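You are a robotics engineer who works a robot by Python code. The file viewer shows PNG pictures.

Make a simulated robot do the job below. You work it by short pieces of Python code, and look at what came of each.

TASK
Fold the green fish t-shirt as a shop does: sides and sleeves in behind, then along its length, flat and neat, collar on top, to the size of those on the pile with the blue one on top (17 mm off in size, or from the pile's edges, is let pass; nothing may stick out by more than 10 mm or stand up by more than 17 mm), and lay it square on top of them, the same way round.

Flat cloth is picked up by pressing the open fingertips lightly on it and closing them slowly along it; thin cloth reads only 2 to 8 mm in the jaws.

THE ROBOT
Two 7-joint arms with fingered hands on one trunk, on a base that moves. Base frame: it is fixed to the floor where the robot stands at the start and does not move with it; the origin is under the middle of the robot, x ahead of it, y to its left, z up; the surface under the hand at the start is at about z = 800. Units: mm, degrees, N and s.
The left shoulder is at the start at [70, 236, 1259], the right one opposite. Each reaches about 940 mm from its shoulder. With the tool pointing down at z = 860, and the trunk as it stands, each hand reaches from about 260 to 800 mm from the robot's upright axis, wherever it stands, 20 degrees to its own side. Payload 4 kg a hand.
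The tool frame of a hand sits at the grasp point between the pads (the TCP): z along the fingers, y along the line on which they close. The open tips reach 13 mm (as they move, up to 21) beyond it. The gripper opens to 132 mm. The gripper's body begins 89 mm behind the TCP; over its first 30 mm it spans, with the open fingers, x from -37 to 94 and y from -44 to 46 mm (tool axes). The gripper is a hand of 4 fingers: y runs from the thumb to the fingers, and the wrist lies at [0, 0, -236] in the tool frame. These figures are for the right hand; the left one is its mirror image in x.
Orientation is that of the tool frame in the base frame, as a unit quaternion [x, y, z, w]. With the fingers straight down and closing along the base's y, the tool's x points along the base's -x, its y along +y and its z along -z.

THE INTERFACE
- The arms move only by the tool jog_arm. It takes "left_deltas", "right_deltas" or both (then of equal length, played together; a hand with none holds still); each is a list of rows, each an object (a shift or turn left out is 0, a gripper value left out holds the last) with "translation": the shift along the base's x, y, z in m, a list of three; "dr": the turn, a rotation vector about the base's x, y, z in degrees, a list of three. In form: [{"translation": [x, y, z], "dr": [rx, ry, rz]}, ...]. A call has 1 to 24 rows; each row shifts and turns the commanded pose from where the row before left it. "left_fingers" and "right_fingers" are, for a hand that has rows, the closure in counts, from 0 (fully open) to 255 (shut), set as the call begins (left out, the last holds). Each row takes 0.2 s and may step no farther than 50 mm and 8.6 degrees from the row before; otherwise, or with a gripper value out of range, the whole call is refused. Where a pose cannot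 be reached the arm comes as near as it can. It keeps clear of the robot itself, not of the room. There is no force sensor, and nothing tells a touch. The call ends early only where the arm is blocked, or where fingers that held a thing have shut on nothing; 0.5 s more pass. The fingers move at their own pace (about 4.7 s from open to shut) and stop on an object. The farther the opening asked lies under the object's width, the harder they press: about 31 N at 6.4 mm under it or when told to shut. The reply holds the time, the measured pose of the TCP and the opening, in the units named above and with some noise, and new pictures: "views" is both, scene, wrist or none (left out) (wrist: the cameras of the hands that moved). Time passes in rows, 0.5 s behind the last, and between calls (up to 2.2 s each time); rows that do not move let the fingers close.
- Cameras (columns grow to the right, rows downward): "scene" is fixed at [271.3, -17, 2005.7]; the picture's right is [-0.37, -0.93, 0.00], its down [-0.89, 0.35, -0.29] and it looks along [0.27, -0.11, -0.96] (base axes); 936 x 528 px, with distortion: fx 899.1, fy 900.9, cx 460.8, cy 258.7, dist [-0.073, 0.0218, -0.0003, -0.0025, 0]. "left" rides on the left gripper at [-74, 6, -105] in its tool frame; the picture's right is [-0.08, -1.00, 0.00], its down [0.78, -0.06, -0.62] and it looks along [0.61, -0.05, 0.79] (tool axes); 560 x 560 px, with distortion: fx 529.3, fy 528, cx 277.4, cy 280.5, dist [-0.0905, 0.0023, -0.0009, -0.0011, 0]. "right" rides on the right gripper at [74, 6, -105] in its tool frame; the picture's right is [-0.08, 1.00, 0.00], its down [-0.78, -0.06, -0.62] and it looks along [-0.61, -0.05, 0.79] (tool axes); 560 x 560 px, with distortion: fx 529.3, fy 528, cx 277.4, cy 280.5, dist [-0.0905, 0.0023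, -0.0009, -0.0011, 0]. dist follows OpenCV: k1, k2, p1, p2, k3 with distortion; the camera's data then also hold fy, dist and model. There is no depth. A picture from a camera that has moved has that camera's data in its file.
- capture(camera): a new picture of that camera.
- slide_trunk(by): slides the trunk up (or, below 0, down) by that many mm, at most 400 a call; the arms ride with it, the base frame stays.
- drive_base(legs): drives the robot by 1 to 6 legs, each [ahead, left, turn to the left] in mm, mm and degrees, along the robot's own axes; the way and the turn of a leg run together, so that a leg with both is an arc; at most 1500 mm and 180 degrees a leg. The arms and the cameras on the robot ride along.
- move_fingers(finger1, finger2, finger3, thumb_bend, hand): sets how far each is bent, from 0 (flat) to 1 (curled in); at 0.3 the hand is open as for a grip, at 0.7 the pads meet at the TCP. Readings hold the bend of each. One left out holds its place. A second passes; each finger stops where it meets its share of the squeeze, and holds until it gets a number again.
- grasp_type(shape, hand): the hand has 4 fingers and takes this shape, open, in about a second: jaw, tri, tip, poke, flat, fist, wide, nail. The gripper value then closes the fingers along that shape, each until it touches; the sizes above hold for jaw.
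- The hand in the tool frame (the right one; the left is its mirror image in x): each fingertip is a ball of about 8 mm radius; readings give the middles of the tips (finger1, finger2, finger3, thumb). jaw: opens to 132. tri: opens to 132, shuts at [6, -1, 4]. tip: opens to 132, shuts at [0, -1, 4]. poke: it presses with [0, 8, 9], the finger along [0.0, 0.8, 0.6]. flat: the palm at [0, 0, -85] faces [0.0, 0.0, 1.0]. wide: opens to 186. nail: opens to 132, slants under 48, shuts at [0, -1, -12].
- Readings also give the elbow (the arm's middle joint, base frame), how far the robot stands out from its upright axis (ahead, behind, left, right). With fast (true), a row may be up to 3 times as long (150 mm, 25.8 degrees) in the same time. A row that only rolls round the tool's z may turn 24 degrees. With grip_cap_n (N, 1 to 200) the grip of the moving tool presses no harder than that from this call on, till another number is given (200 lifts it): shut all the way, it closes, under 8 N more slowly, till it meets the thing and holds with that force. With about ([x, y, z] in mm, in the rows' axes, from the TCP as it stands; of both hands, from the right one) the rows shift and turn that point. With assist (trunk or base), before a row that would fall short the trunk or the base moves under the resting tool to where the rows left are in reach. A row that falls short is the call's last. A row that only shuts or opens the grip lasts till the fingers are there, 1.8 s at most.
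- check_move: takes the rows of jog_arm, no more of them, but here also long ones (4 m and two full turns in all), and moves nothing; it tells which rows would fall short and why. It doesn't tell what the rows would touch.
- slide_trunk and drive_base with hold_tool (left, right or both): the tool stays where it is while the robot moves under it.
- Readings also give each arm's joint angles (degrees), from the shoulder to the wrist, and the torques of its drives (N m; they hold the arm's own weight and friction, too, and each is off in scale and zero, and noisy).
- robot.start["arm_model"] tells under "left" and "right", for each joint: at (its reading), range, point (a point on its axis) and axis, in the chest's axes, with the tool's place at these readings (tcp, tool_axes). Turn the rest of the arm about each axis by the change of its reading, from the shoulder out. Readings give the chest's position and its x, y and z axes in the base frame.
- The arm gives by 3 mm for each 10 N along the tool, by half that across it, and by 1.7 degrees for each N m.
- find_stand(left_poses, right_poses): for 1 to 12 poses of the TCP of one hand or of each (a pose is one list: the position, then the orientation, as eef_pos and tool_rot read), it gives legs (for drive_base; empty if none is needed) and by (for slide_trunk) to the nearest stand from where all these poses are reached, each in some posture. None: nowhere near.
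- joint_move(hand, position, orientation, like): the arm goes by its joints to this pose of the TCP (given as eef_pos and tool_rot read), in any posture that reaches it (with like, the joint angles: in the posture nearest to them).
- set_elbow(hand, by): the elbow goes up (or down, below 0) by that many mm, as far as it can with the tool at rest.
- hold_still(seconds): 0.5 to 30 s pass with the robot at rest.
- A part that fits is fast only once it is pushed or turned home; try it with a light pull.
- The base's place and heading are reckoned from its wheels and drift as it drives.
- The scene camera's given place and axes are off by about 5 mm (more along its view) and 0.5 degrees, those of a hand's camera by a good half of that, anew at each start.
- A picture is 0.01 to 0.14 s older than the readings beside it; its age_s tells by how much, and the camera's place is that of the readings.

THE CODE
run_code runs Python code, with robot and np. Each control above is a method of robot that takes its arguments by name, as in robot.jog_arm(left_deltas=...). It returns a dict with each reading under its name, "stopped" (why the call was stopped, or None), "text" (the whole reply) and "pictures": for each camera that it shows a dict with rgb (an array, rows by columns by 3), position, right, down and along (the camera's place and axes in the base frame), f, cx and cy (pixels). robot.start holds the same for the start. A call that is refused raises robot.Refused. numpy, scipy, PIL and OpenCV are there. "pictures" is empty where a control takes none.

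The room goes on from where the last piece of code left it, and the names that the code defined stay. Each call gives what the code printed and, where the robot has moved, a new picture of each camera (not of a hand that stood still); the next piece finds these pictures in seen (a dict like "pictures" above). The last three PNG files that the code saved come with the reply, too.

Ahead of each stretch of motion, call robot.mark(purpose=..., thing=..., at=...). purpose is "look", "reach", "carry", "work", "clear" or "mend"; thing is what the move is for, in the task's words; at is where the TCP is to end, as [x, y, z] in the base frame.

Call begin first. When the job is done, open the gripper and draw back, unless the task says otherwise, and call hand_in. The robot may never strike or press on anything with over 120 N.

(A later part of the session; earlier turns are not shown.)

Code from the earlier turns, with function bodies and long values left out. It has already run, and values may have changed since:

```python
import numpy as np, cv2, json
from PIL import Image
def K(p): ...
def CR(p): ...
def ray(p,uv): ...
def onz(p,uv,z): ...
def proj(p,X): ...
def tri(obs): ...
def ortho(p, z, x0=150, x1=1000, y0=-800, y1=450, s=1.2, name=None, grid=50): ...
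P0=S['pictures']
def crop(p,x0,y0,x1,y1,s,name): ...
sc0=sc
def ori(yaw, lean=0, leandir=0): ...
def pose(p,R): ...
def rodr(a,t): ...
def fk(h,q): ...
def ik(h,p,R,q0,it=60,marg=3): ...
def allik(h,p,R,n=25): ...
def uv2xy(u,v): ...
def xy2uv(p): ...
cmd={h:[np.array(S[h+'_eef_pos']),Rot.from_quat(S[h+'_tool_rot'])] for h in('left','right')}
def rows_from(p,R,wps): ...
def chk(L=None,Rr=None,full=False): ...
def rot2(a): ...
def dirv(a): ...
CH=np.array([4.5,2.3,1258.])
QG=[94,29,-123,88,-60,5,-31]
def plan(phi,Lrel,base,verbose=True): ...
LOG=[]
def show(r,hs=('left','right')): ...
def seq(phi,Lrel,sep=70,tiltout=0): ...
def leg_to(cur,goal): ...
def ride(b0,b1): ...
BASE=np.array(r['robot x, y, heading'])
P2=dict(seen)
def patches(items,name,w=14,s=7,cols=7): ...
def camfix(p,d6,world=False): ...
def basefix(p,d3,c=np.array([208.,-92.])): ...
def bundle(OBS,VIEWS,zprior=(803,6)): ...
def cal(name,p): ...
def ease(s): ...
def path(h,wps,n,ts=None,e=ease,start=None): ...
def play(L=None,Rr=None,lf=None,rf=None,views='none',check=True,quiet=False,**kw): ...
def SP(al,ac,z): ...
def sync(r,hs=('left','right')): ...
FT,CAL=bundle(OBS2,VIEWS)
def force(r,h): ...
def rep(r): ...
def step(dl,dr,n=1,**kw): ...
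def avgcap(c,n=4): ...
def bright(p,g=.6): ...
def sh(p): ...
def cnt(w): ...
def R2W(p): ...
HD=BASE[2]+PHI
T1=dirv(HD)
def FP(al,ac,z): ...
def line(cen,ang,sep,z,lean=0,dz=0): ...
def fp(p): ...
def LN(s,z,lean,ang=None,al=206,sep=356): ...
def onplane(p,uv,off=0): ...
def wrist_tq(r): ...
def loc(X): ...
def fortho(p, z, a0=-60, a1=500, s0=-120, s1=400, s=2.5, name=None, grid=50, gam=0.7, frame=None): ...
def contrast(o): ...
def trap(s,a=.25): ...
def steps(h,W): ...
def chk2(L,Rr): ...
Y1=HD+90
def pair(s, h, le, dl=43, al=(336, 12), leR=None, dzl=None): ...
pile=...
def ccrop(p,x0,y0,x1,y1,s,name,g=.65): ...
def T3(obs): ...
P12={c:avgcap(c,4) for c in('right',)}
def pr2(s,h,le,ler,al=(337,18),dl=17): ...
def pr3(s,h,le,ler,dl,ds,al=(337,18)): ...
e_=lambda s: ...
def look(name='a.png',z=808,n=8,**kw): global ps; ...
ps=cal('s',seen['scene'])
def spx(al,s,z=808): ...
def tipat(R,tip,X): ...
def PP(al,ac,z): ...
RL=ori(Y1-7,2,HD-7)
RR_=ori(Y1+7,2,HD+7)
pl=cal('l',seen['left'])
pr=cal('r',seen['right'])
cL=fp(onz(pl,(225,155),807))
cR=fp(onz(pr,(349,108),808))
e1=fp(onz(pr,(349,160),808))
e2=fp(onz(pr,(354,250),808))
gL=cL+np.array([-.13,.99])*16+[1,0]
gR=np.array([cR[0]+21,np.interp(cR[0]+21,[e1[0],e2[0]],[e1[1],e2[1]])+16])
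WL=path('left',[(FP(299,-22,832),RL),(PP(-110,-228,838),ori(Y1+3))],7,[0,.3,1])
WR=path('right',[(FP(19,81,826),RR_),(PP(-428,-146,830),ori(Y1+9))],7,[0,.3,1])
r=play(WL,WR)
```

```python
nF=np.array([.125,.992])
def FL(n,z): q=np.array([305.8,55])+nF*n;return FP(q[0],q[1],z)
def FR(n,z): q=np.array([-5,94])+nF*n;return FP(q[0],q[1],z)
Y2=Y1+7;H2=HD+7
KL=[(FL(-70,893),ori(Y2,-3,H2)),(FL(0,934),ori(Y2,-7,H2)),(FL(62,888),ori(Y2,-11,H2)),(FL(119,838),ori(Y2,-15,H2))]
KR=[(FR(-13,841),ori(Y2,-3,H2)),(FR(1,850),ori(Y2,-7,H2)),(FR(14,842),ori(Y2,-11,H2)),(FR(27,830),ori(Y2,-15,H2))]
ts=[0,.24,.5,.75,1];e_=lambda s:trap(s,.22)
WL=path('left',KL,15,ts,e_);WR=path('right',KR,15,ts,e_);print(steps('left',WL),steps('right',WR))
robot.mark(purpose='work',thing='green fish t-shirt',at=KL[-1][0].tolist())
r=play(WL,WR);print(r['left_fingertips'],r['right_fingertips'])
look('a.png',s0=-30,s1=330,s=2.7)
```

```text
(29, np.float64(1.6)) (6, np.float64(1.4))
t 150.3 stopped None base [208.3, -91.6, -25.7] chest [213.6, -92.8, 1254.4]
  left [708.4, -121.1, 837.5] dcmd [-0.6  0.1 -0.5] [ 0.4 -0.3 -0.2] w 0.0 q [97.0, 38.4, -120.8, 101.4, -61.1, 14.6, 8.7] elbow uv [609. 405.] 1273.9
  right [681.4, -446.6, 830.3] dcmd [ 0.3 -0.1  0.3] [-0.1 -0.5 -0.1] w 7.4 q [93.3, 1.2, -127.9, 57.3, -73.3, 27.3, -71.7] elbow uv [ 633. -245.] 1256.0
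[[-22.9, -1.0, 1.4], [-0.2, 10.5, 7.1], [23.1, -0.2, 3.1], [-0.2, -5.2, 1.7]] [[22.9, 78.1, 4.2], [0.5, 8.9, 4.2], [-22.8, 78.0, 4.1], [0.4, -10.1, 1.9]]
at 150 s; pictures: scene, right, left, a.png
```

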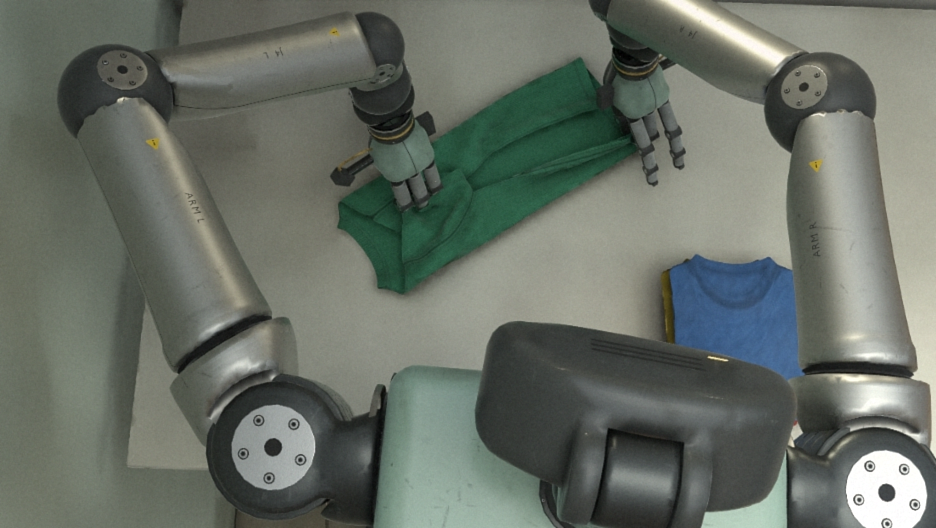

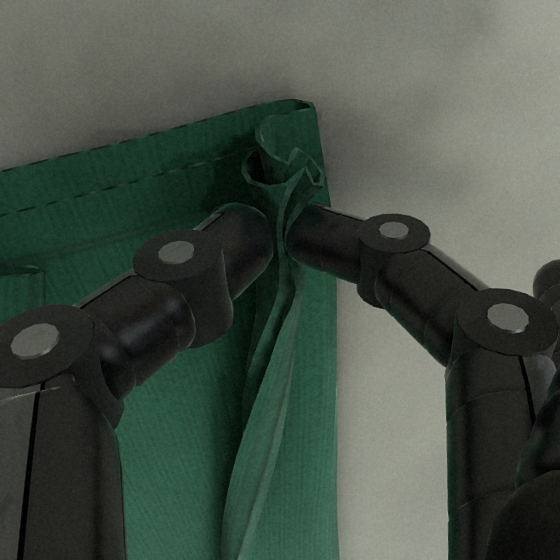

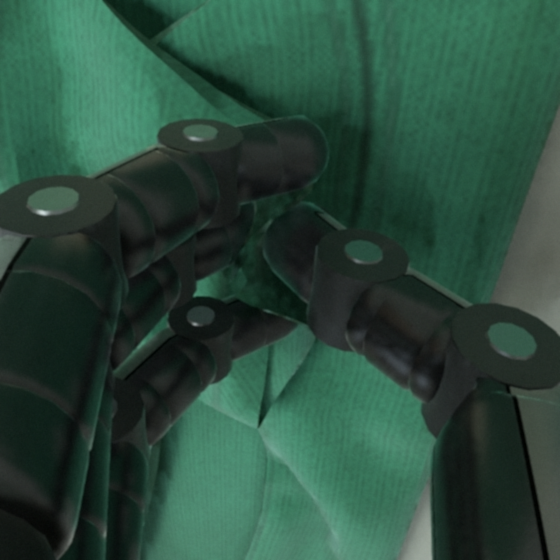

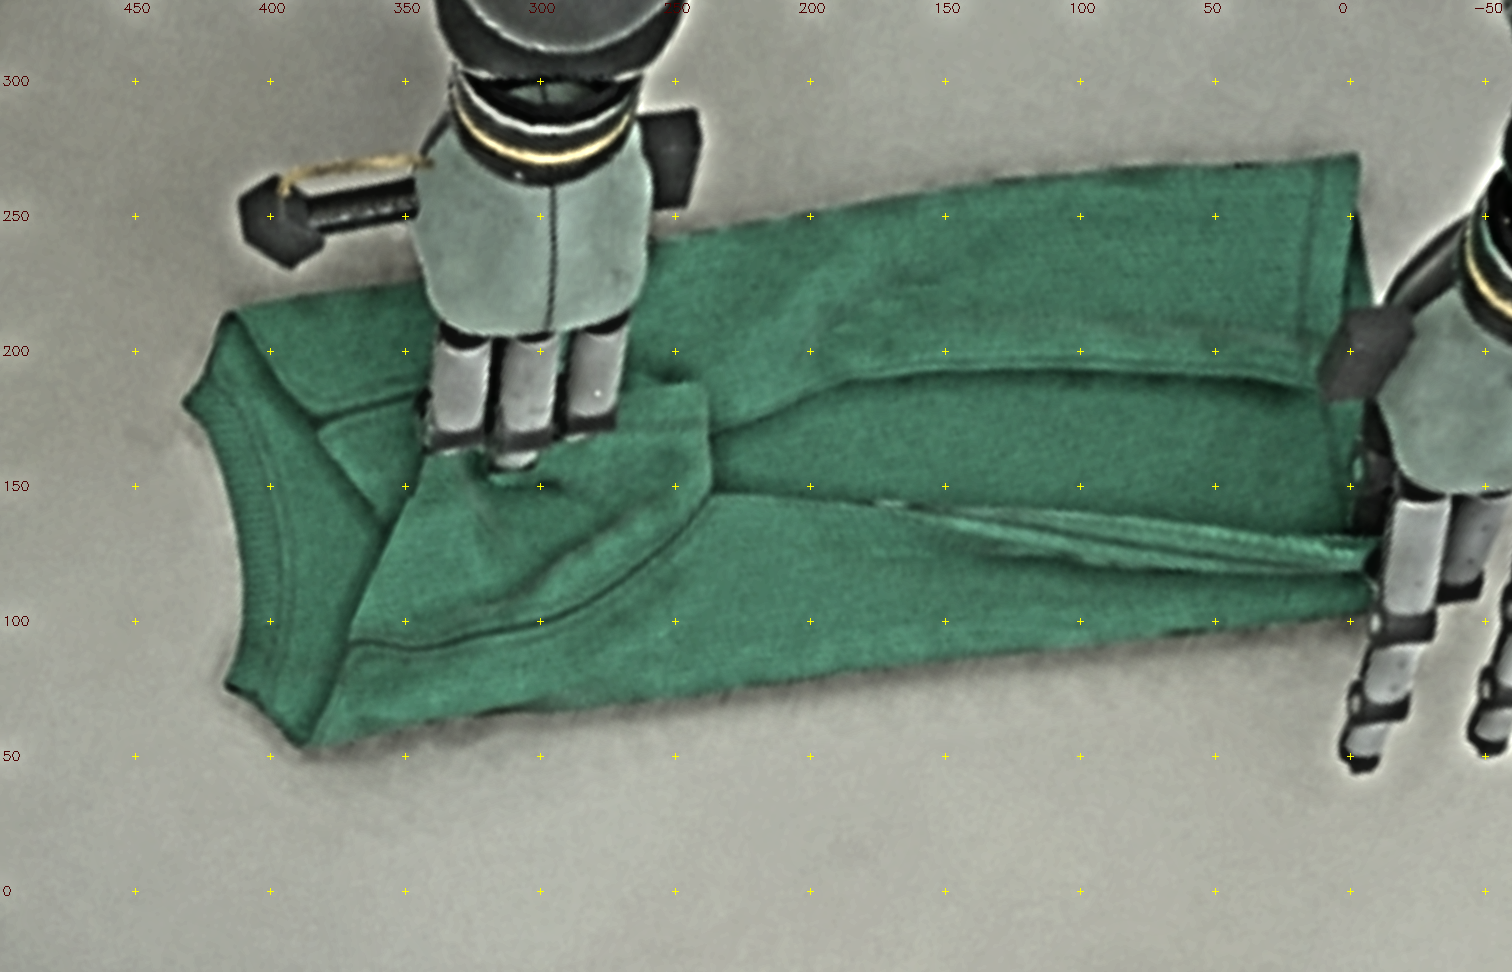

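```python
pl0,Rl0=cmd['left'];pr0,Rr0=cmd['right']
WL=[(pl0,Rl0)]*2+path('left',[(pl0+np.r_[T1*6,9],Rl0),(pl0+np.r_[T1*22,45],ori(Y2-8,-8,H2)),(FP(170,270,950),ori(HD+35))],20,[0,.2,.38,1],lambda s:trap(s,.15))
WR=[(pr0,Rr0)]*2+path('right',[(pr0+np.r_[T1*6,7],Rr0),(pr0+np.r_[T1*10,45],ori(Y2-8,-8,H2)),(FP(-45,105,930),ori(HD+35))],20,[0,.2,.38,1],lambda s:trap(s,.15))
print(steps('left',WL),steps('right',WR))
robot.mark(purpose='clear',thing='green fish t-shirt',at=WL[-1][0].tolist())
r=play(WL,WR,lf=cnt(44),rf=cnt(60))
look('a.png',s0=0,s1=330,s=2.8)
```

```text
(24, np.float64(6.3)) (16, np.float64(6.3))
t 156.8 stopped None base [208.3, -91.6, -25.7] chest [213.5, -94.0, 1254.7]
  left [816.1, -264.0, 949.2] dcmd [-0.9  0.2 -0.8] [ 0.1 -0.2 -0.1] w 43.4 q [110.1, 11.8, -125.9, 76.1, -63.5, 25.9, -50.8] elbow uv [643. 254.] 1357.0
  right [668.5, -490.2, 930.1] dcmd [-0.1  0.7  0.1] [-0.1  0.2  0.1] w 59.4 q [104.3, 25.0, -115.3, 86.1, -71.8, 14.1, -4.5] elbow uv [ 598. -382.] 1323.1
at 157 s; pictures: scene, right, left, a.png
```

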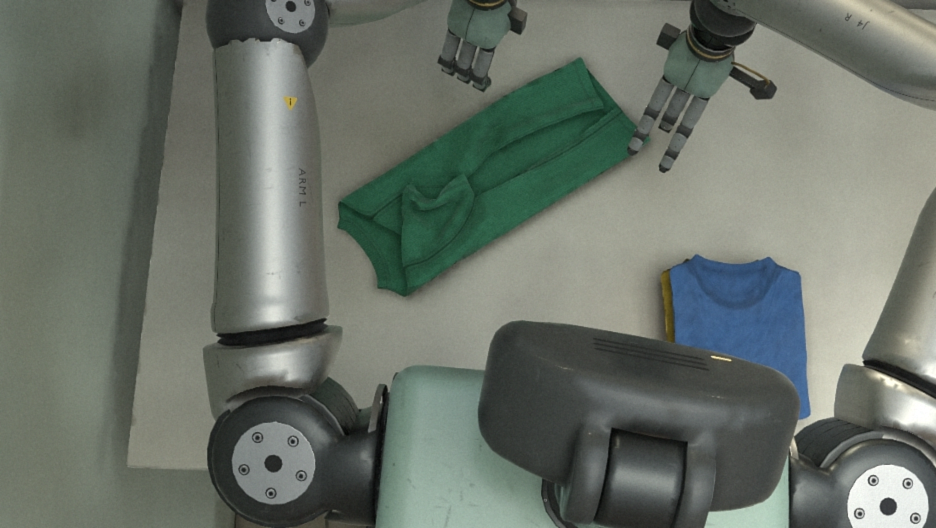

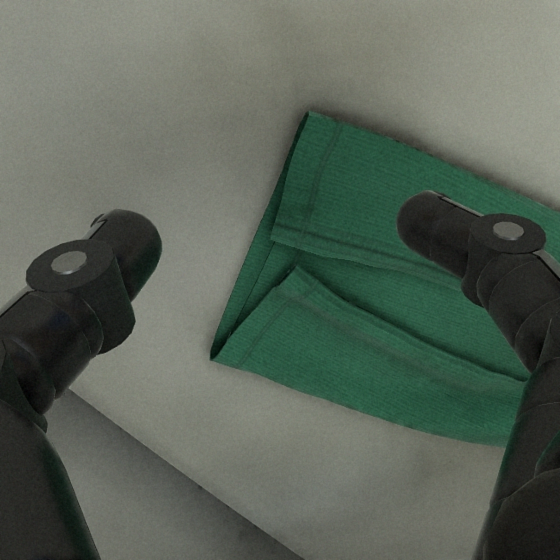

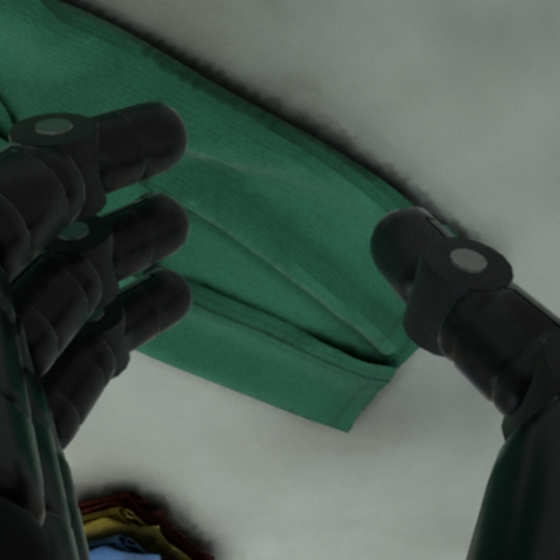

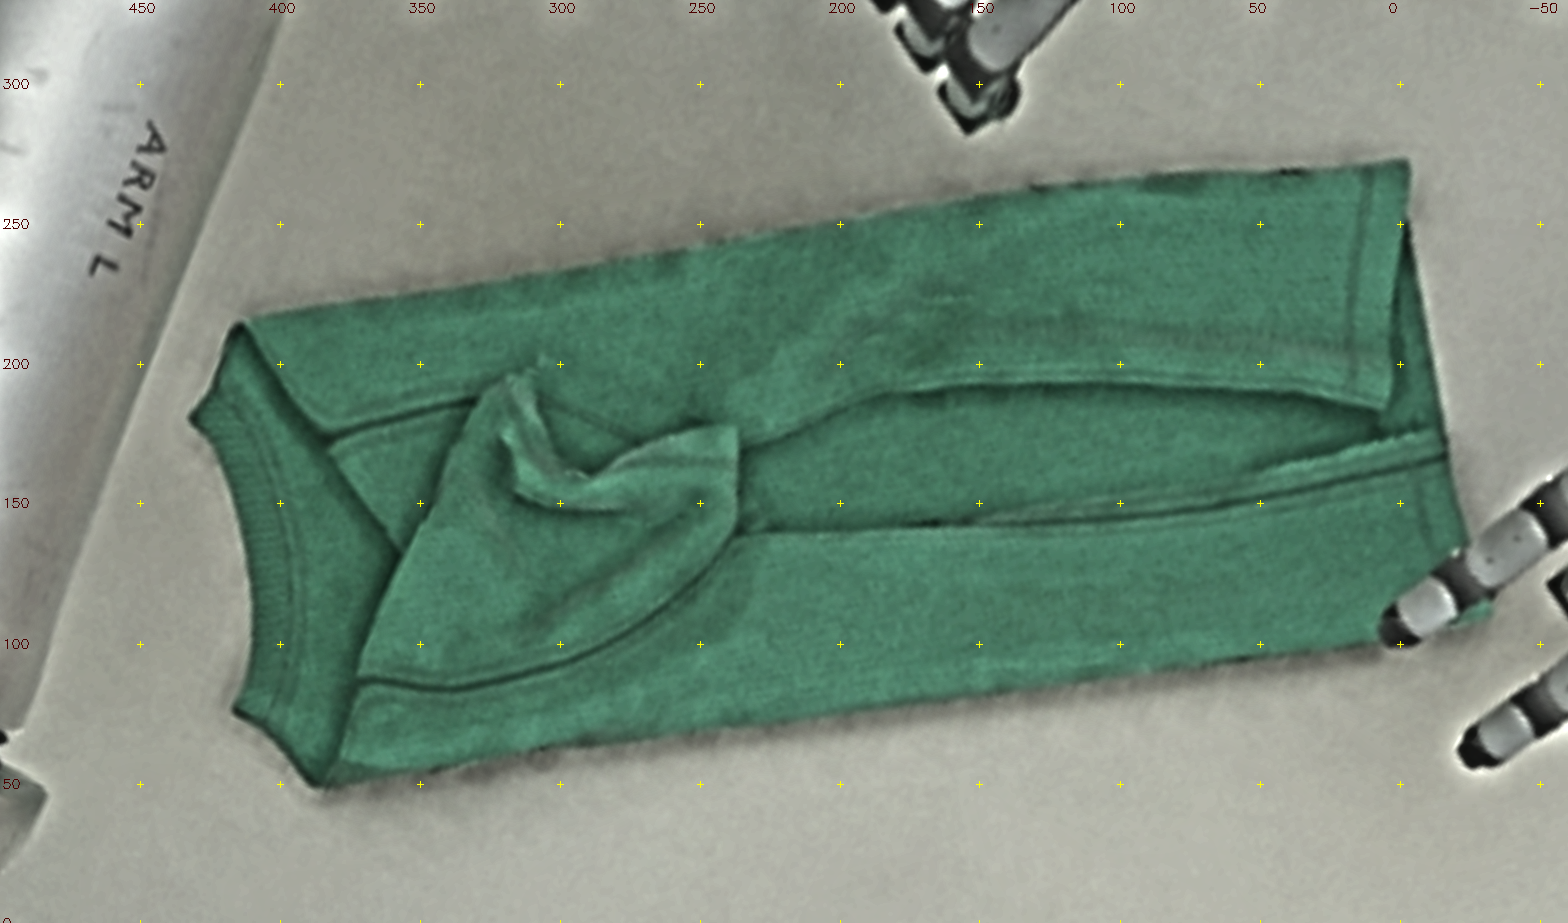

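```python
print(CAL)
print(pile)
print(QG,CH)
look('a.png',808,8,a0=-100,a1=520,s0=-40,s1=360,s=2.2)
Image.fromarray(ps['rgb']).save('b.png')
r=LOG[-1];print(r['text'])
```

```text
{'s': array([ 0.8456796 , -0.01320365,  0.52310756, -0.02754126, -0.25869462,
        0.52246446]), 'l': array([-1.60971897,  0.81405598,  5.46370832,  0.02071028, -0.00634126,
       -0.02596615]), 'r': array([-1.35046156,  2.70597169, -0.81511094,  0.08206334,  0.11845346,
       -0.03551886]), 'b': array([-1.99658689,  1.27951577, -0.11472695])}
{'tl': array([ 472.9332077 , -402.56933477,  860.        ]), 'cl': array([ 480.36148385, -445.89674213,  862.        ]), 'cr': array([ 440.95081989, -536.47645658,  862.        ]), 'tr': array([ 405.00632989, -567.50617589,  860.        ]), 'br': array([ 227.60805603, -493.31541623,  855.        ]), 'bl': array([ 296.99536471, -335.7975537 ,  855.        ]), 'bm': array([ 257.04287615, -410.36386493,  855.        ]), 'cm': array([ 450.39781312, -484.77711262,  862.        ])}
[94, 29, -123, 88, -60, 5, -31] [   4.5    2.3 1258. ]
t: 156.8
left_eef_pos: [816.1, -264.0, 949.2]
left_tool_rot: [-0.335, 0.942, 0.0, 0.002]
left_gripper_width: 43.4
left_shape: jaw
left_bend: [0.57, 0.56, 0.57, 0.57]
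left_fingertips: [[-22.9, 29.5, 4.8], [-0.4, 29.3, 4.7], [23.1, 30.8, 5.4], [-0.1, -32.3, 3.8]]
left_joint angles: [110.1, 11.8, -125.9, 76.1, -63.5, 25.9, -50.8]
left_joint torques: [24.4, 1.92, 6.72, -3.41, -0.01, 0.2, -0.03]
left_elbow: [691.0, -11.1, 1357.0]
right_eef_pos: [668.5, -490.2, 930.1]
right_tool_rot: [-0.337, 0.941, 0.0, -0.002]
right_gripper_width: 59.4
right_shape: tip
right_bend: [0.02, 0.52, 0.02, 0.52]
right_fingertips: [[23.3, 101.7, -12.3], [0.2, 38.0, 5.1], [-23.9, 101.8, -10.5], [-0.6, -39.6, 4.0]]
right_joint angles: [104.3, 25.0, -115.3, 86.1, -71.8, 14.1, -4.5]
right_joint torques: [18.84, 1.66, 9.02, -3.86, 0.25, -0.03, -0.49]
right_elbow: [405.9, -581.9, 1323.1]
left joints allow a turn about the tool's z of: [130.0, -230.0]
right joints allow a turn about the tool's z of: [180.0, -180.0]
trunk travel left (down, up): [-734.0, 206.0]
robot x, y, heading: [208.3, -91.6, -25.7]
stands out: [690.0, 290.0, 360.0, 440.0]
chest position: [213.5, -94.0, 1254.7]
chest axes: [[0.9017, -0.4324, -0.0045], [0.4324, 0.9017, 0.0001], [0.004, -0.002, 1.0]]
at 157 s; pictures: a.png, b.png
```

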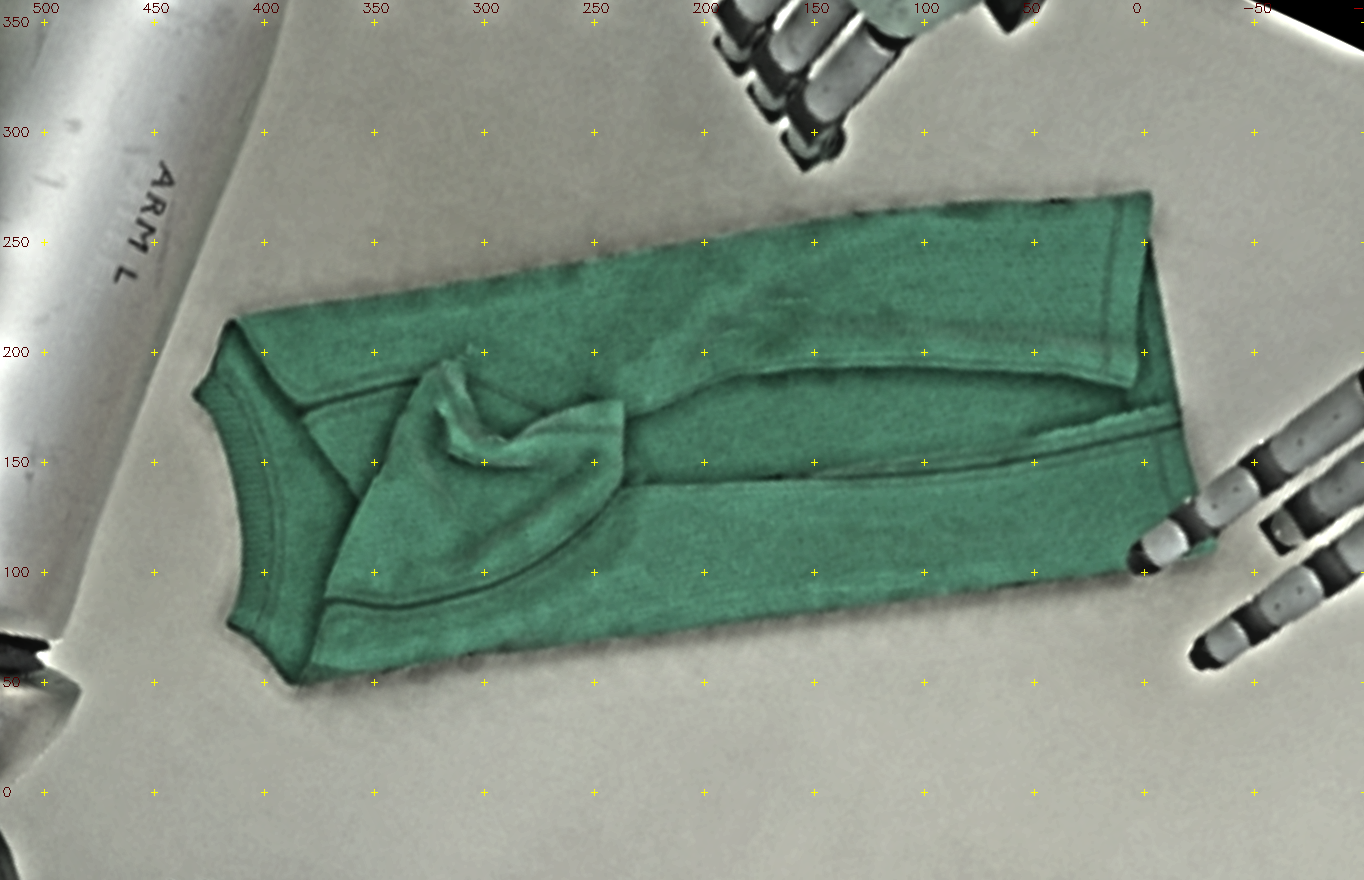

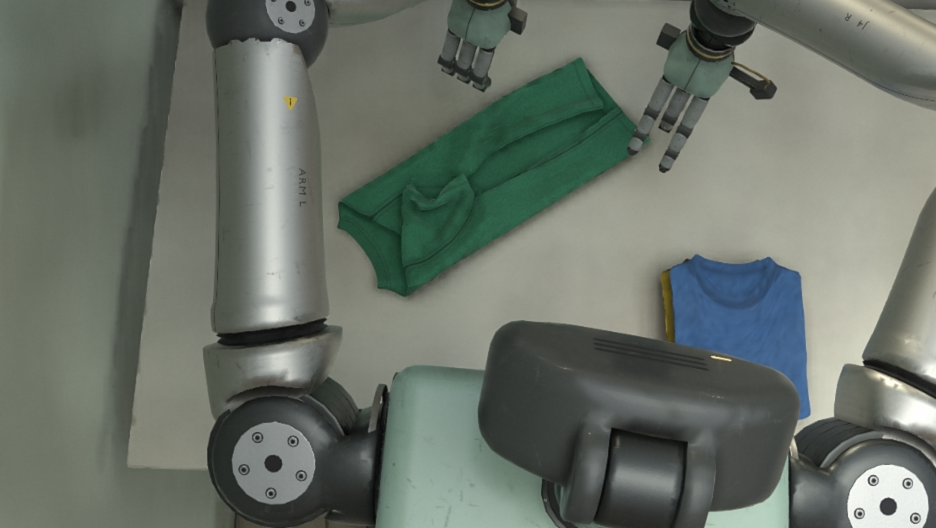

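```python
pl=cal('l',avgcap('left',4));pr=cal('r',avgcap('right',4))
Image.fromarray(np.hstack([bright(pl,.7)['rgb'],bright(pr,.7)['rgb']])).resize((1680,840),Image.BICUBIC).save('a.png')
Image.fromarray(sc0['rgb']).resize((1404,792),Image.BICUBIC).save('b.png')
print(robot.start['text'][:3000])
```

```text
t: 0.0
left_eef_pos: [481.5, 54.2, 1051.3]
left_tool_rot: [0.003, 1.0, 0.0, 0.002]
left_gripper_width: 131.8
left_shape: jaw
left_bend: [0.3, 0.3, 0.3, 0.3]
left_fingertips: [[-23.2, 74.0, 5.0], [0.5, 74.4, 4.7], [23.6, 73.3, 4.9], [-0.2, -76.5, 3.6]]
left_joint angles: [123.2, 17.9, -112.6, 107.6, -69.2, 26.1, -92.0]
left_joint torques: [19.53, 1.85, 7.71, -2.99, -0.01, 0.08, -0.01]
left_elbow: [361.1, 315.1, 1433.9]
right_eef_pos: [545.5, -372.6, 1118.6]
right_tool_rot: [-0.004, 1.0, -0.001, -0.003]
right_gripper_width: 131.8
right_shape: jaw
right_bend: [0.3, 0.3, 0.3, 0.3]
right_fingertips: [[23.0, 73.7, 4.8], [0.3, 74.3, 5.0], [-23.4, 73.7, 4.9], [-0.5, -73.9, 4.3]]
right_joint angles: [-37.8, 139.3, 36.6, 92.3, -75.2, 36.2, 37.7]
right_joint torques: [14.27, 8.79, 7.85, -5.98, 0.32, -0.03, -0.53]
right_elbow: [259.1, -448.0, 1460.9]
trunk travel left (down, up): [-738.0, 202.0]
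robot x, y, heading: [0.4, -3.6, 0.1]
stands out: [600.0, 290.0, 380.0, 540.0]
chest position: [4.7, -1.3, 1258.0]
chest axes: [[1.0, 0.0, -0.0036], [0.0, 1.0, 0.001], [0.0036, -0.001, 1.0]]
at 157 s; pictures: a.png, b.png
```

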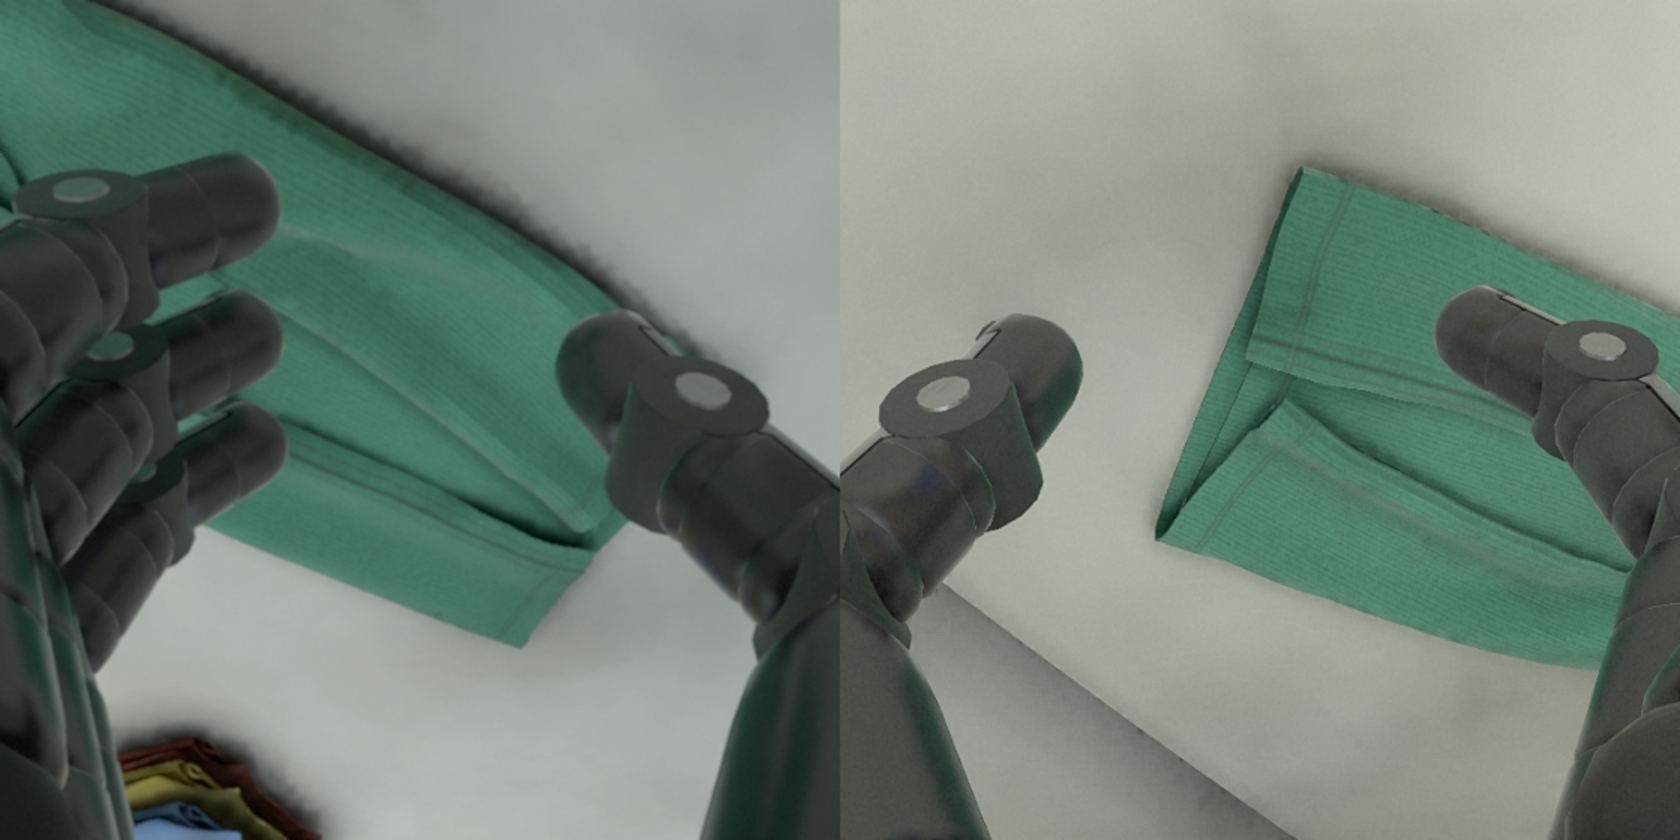

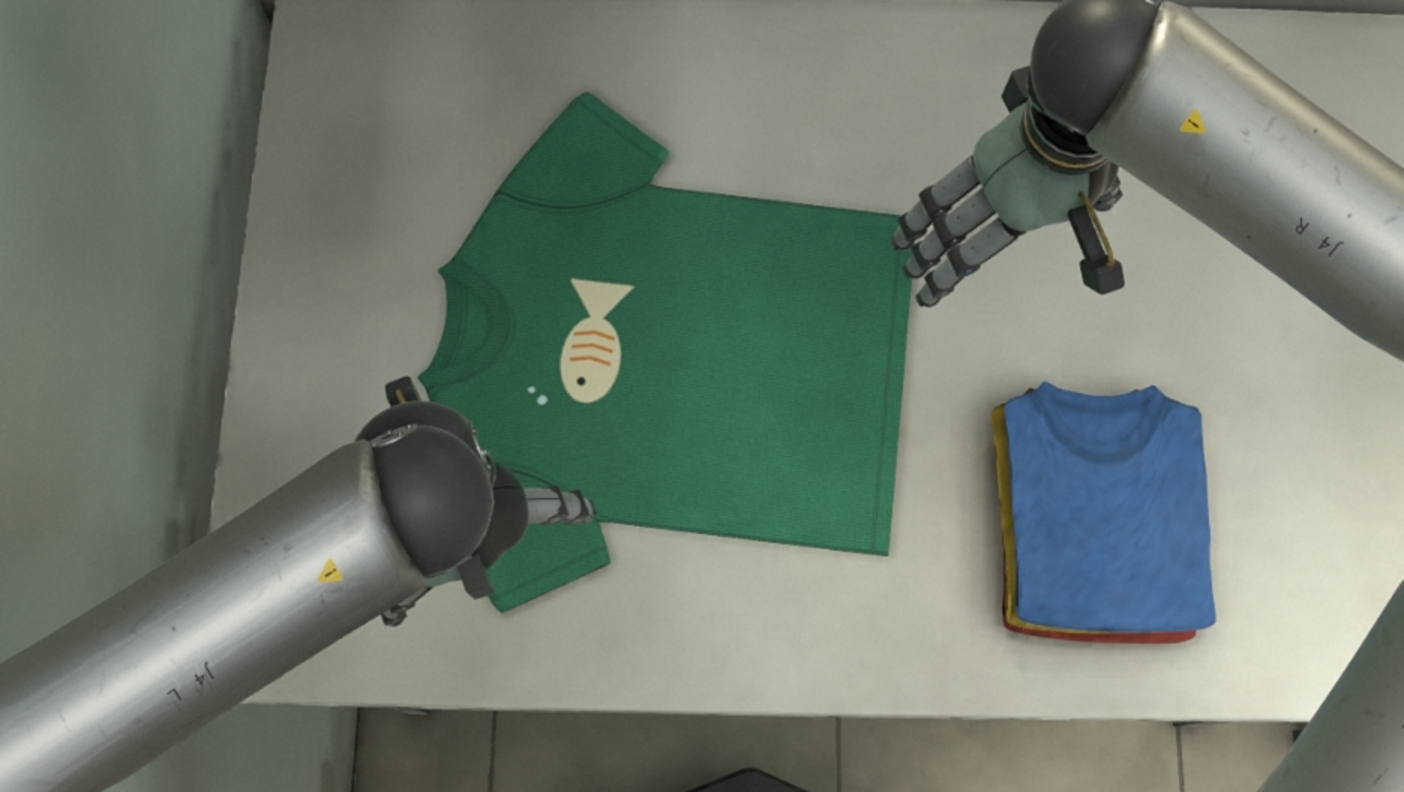

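```python
names=[]
for k,v in list(globals().items()):
    if isinstance(v,dict):
        if 'rgb' in v: names.append((k,v))
        else:
            for kk,vv in v.items():
                if isinstance(vv,dict) and 'rgb' in vv: names.append((k+'.'+str(kk),vv))
for i,r_ in enumerate(LOG):
    for kk,vv in (r_.get('pictures') or {}).items(): names.append(('LOG%d.%s'%(i,kk),vv))
L_=[(n,v) for n,v in names if v['rgb'].shape[0]==560]
for n,v in L_: print(n,xy2uv(v['position']).round(0),round(v['position'][2]),np.round(xy2uv(v['along']),2),round(v['along'][2],2))
for r_ in LOG[:4]: print(r_['t'],r_['robot x, y, heading'],r_['stands out'],r_['text'][:200].replace('\n',' | '))
```

```text
seen.right [ 766. -260.] 1036 [0.33 0.52] -0.79
seen.left [886. 136.] 1056 [-0.25 -0.56] -0.79
P0.right [ 577. -159.] 1225 [0.58 0.19] -0.79
P0.left [491. 268.] 1158 [-0.55 -0.28] -0.79
P1.right [598. -80.] 1106 [-0.13  0.6 ] -0.79
P1.left [491. 268.] 1157 [-0.55 -0.27] -0.79
P2.right [ 734. -337.] 1105 [0.14 0.6 ] -0.79
P2.left [788.  23.] 1157 [-0.62 -0.01] -0.79
VIEWS.r0 [ 577. -159.] 1225 [0.58 0.19] -0.79
VIEWS.l0 [491. 268.] 1158 [-0.55 -0.28] -0.79
VIEWS.r1 [598. -80.] 1106 [-0.13  0.6 ] -0.79
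VIEWS.r2 [ 734. -337.] 1105 [0.14 0.6 ] -0.79
VIEWS.l2 [788.  23.] 1157 [-0.62 -0.01] -0.79
VIEWS.r3 [ 709. -165.] 967 [0.11 0.6 ] -0.79
VIEWS.l3 [763. 356.] 968 [-0.02 -0.61] -0.79
P3.right [ 709. -165.] 967 [0.11 0.6 ] -0.79
P3.left [763. 356.] 968 [-0.02 -0.61] -0.79
P4.right [ 709. -164.] 924 [0.11 0.61] -0.79
P4.left [763. 356.] 928 [-0.01 -0.62] -0.79
P5.left [762. 357.] 971 [-0.02 -0.61] -0.79
P5.right [ 709. -165.] 970 [0.11 0.6 ] -0.79
pl [883. 133.] 1052 [-0.25 -0.56] -0.79
P6.left [761. 347.] 1252 [ 0.63 -0.41] -0.66
P6.right [ 942. -122.] 1250 [0.19 0.73] -0.66
pr [ 768. -260.] 1039 [0.33 0.52] -0.79
P7.left [759. 350.] 1252 [ 0.63 -0.41] -0.66
P7.right [ 944. -125.] 1250 [0.19 0.73] -0.66
p_ [762. 346.] 1248 [ 0.63 -0.41] -0.66
P8.left [580. 254.] 1038 [ 0.57 -0.4 ] -0.72
P8.right [ 810. -202.] 1035 [0.02 0.69] -0.72
P9.left [466. 196.] 944 [ 0.42 -0.47] -0.78
P9.right [ 696. -260.] 940 [-0.13  0.62] -0.77
P10.left [854. 184.] 1086 [-0.43 -0.44] -0.79
P11.left [714. 272.] 971 [ 0.32 -0.53] -0.79
P11.right [905. -75.] 987 [-0.45  0.42] -0.79
pl10 [850. 182.] 1082 [-0.43 -0.44] -0.79
P12.right [ 868. -101.] 1151 [-0.58 -0.21] -0.79
P13.left [782. 300.] 972 [ 0.44 -0.46] -0.77
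P13.right [998. -40.] 984 [-0.27 -0.05] -0.96
P15.left [592. 202.] 1042 [ 0.32 -0.52] -0.79
P15.right [ 884. -151.] 1022 [-0.56  0.26] -0.79
P16.right [ 823. -143.] 1037 [-0.31  0.53] -0.79
pl2 [521. 150.] 1008 [ 0.32 -0.52] -0.79
P17.left [591. 184.] 969 [ 0.03 -0.62] -0.78
P17.right [ 823. -143.] 1037 [-0.31  0.53] -0.79
LOG11.left [780. 315.] 927 [-0.02 -0.61] -0.79
LOG22.right [806. -86.] 924 [0.37 0.48] -0.79
LOG22.left [715. 274.] 926 [ 0.32 -0.53] -0.79
LOG33.left [726. 290.] 938 [ 0.03 -0.62] -0.78
6.9 [0.4, -3.6, 0.1] [620.0, 290.0, 380.0, 510.0] t: 6.9 | left_eef_pos: [481.5, 54.4, 1050.9] | left_tool_rot: [0.003, 1.0, 0.0, 0.001] | left_gripper_width: 131.8 | left_shape: jaw | left_bend: [0.3, 0.3, 0.3, 0.3] | left_fingertips: [[-23.2, 74.0, 5.0], [0.5,
8.8 [208.3, -91.6, -25.7] [620.0, 290.0, 380.0, 510.0] t: 8.8 | left_eef_pos: [666.6, -252.1, 1050.5] | left_tool_rot: [0.224, 0.975, 0.001, 0.0] | left_gripper_width: 131.8 | left_shape: jaw | left_bend: [0.3, 0.3, 0.3, 0.3] | left_fingertips: [[-23.2, 74.0, 5.0], [
13.4 [208.3, -91.6, -25.7] [580.0, 290.0, 560.0, 370.0] t: 13.4 | left_eef_pos: [809.8, -30.0, 861.0] | left_tool_rot: [-0.511, 0.859, 0.0, 0.0] | left_gripper_width: 41.4 | left_shape: jaw | left_bend: [0.57, 0.57, 0.57, 0.57] | left_fingertips: [[-22.4, 28.9, 4.5], 
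14.7 [208.3, -91.6, -25.7] [580.0, 290.0, 560.0, 360.0] t: 14.7 | left_eef_pos: [809.3, -29.6, 824.5] | left_tool_rot: [-0.511, 0.859, 0.0, 0.0] | left_gripper_width: 41.4 | left_shape: jaw | left_bend: [0.57, 0.57, 0.57, 0.57] | left_fingertips: [[-22.4, 28.9, 4.5],
at 157 s; pictures: none, as the robot has not moved
```

```python
Image.fromarray(np.hstack([bright(P0['left'],.6)['rgb'],bright(P2['left'],.6)['rgb'],bright(P12['right'],.6)['rgb']])).save('a.png')
Image.fromarray(bright(P12['right'],.7)['rgb']).resize((1120,1120),Image.BICUBIC).save('b.png')
print(LOG[1]['text'][-900:])
print(robot.start.keys())
```

```text
.7], [23.6, 73.3, 4.9], [-0.2, -76.5, 3.6]]
left_joint angles: [123.3, 18.0, -112.5, 108.0, -69.3, 26.0, -91.6]
left_joint torques: [20.18, 2.94, 7.67, -2.48, -0.1, 0.03, -0.03]
left_elbow: [670.1, 37.0, 1435.0]
right_eef_pos: [592.0, -531.6, 999.2]
right_tool_rot: [-0.488, 0.873, 0.001, 0.0]
right_gripper_width: 131.8
right_shape: jaw
right_bend: [0.3, 0.3, 0.3, 0.3]
right_fingertips: [[23.0, 73.7, 4.8], [0.3, 74.3, 5.0], [-23.4, 73.7, 4.9], [-0.5, -73.9, 4.3]]
right_joint angles: [116.5, 38.8, -117.8, 103.4, -75.0, 17.1, -22.2]
right_joint torques: [16.18, -1.65, 9.56, -3.93, 0.28, 0.06, -0.45]
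right_elbow: [323.0, -625.1, 1374.1]
trunk travel left (down, up): [-738.0, 202.0]
robot x, y, heading: [208.3, -91.6, -25.7]
stands out: [620.0, 290.0, 380.0, 510.0]
chest position: [214.6, -97.6, 1258.7]
chest axes: [[0.9017, -0.4324, -0.0068], [0.4324, 0.9017, 0.0024], [0.0051, -0.0051, 1.0]]
dict_keys(['stopped', 'text', 't', 'left_eef_pos', 'left_tool_rot', 'left_gripper_width', 'left_shape', 'left_bend', 'left_fingertips', 'left_joint angles', 'left_joint torques', 'left_elbow', 'right_eef_pos', 'right_tool_rot', 'right_gripper_width', 'right_shape', 'right_bend', 'right_fingertips', 'right_joint angles', 'right_joint torques', 'right_elbow', 'trunk travel left (down, up)', 'robot x, y, heading', 'stands out', 'chest position', 'chest axes', 'pictures', 'arm_model'])
at 157 s; pictures: a.png, b.png
```

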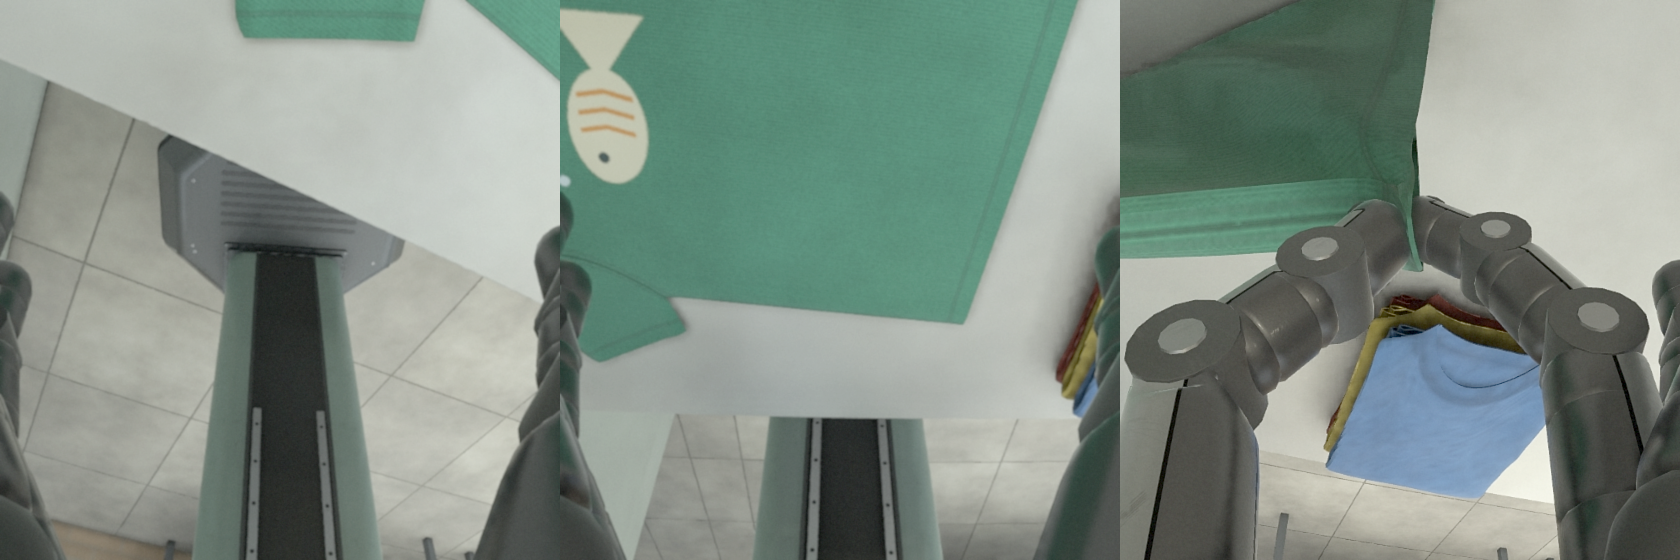

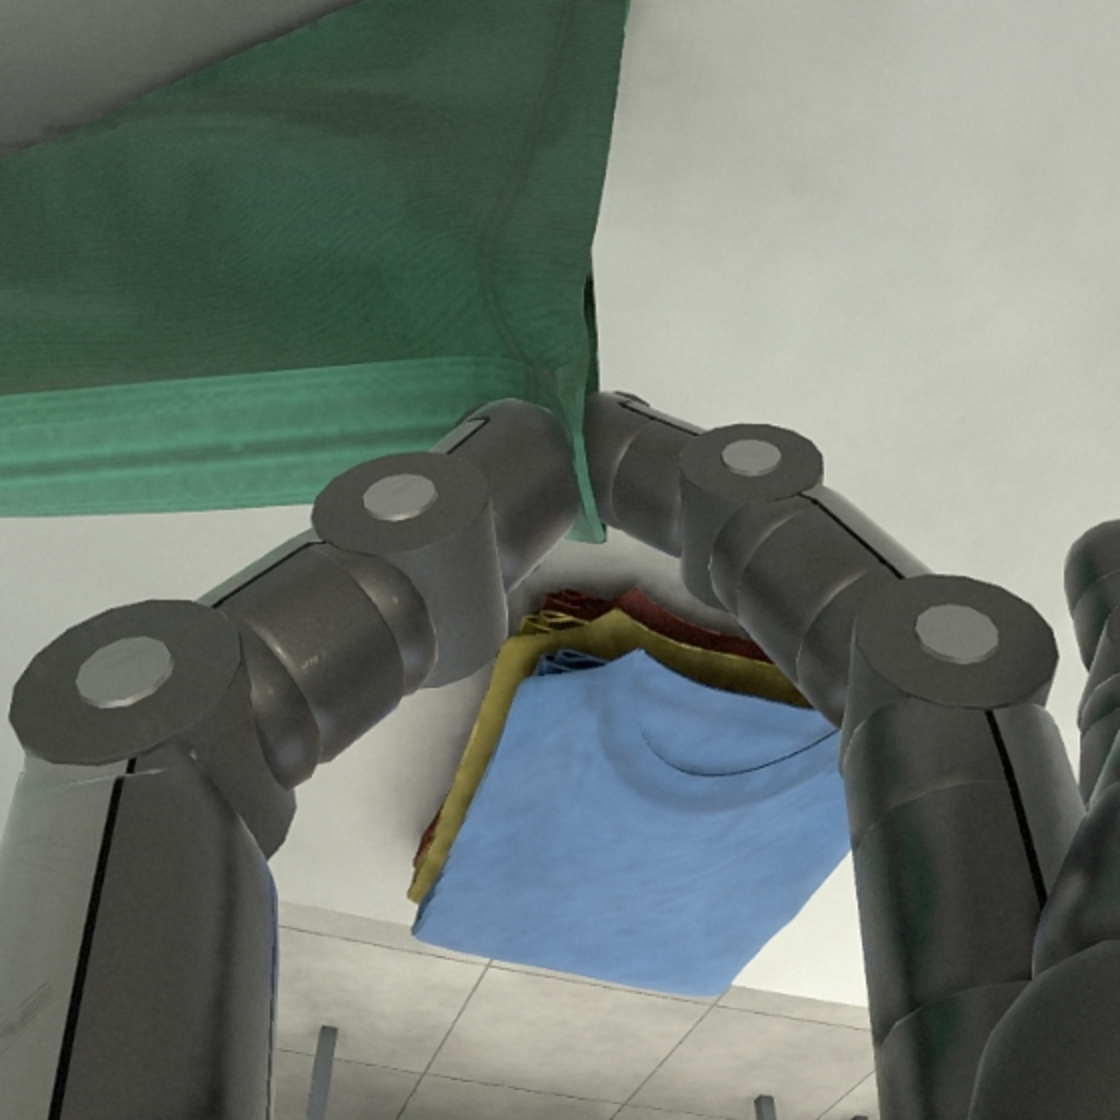

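```python
def az(p,uv,b):
    d=ray(p,uv);o=np.array(p['position']);return rot2(-b[2])@(o[:2]-b[:2]),rot2(-b[2])@d[:2]
b0=np.array([0.4,-3.6,.1])
for a,b in (((252,430),(812-560,430)),((327,430),(888-560,430))):
    o1,d1=az(P0['left'],a,b0);o2,d2=az(P2['left'],b,BASE)
    t=np.linalg.solve(np.c_[d1,-d2],o2-o1);print(o1+d1*t[0])
for z in(150,200,250,300): print(z,onz(P0['left'],(287,252),z).round(0),onz(P0['left'],(228,250),z).round(0),onz(P0['left'],(345,254),z).round(0))
ccrop(ps,560,40,680,170,7,'a.png');ccrop(pr,180,80,400,380,4,'b.png');ccrop(pl,300,300,460,460,5,'c.png')
```

```text
[10246.11316026   190.50676473]
[1974.67702946  324.77230065]
150 [-138.  -14.  150.] [-142.  123.  150.] [-134. -149.  150.]
200 [-104.  -10.  200.] [-107.  120.  200.] [-100. -138.  200.]
250 [-69.  -6. 250.] [-73. 116. 250.] [ -65. -128.  250.]
300 [-35.  -3. 300.] [-38. 113. 300.] [ -31. -118.  300.]
at 157 s; pictures: a.png, b.png, c.png
```

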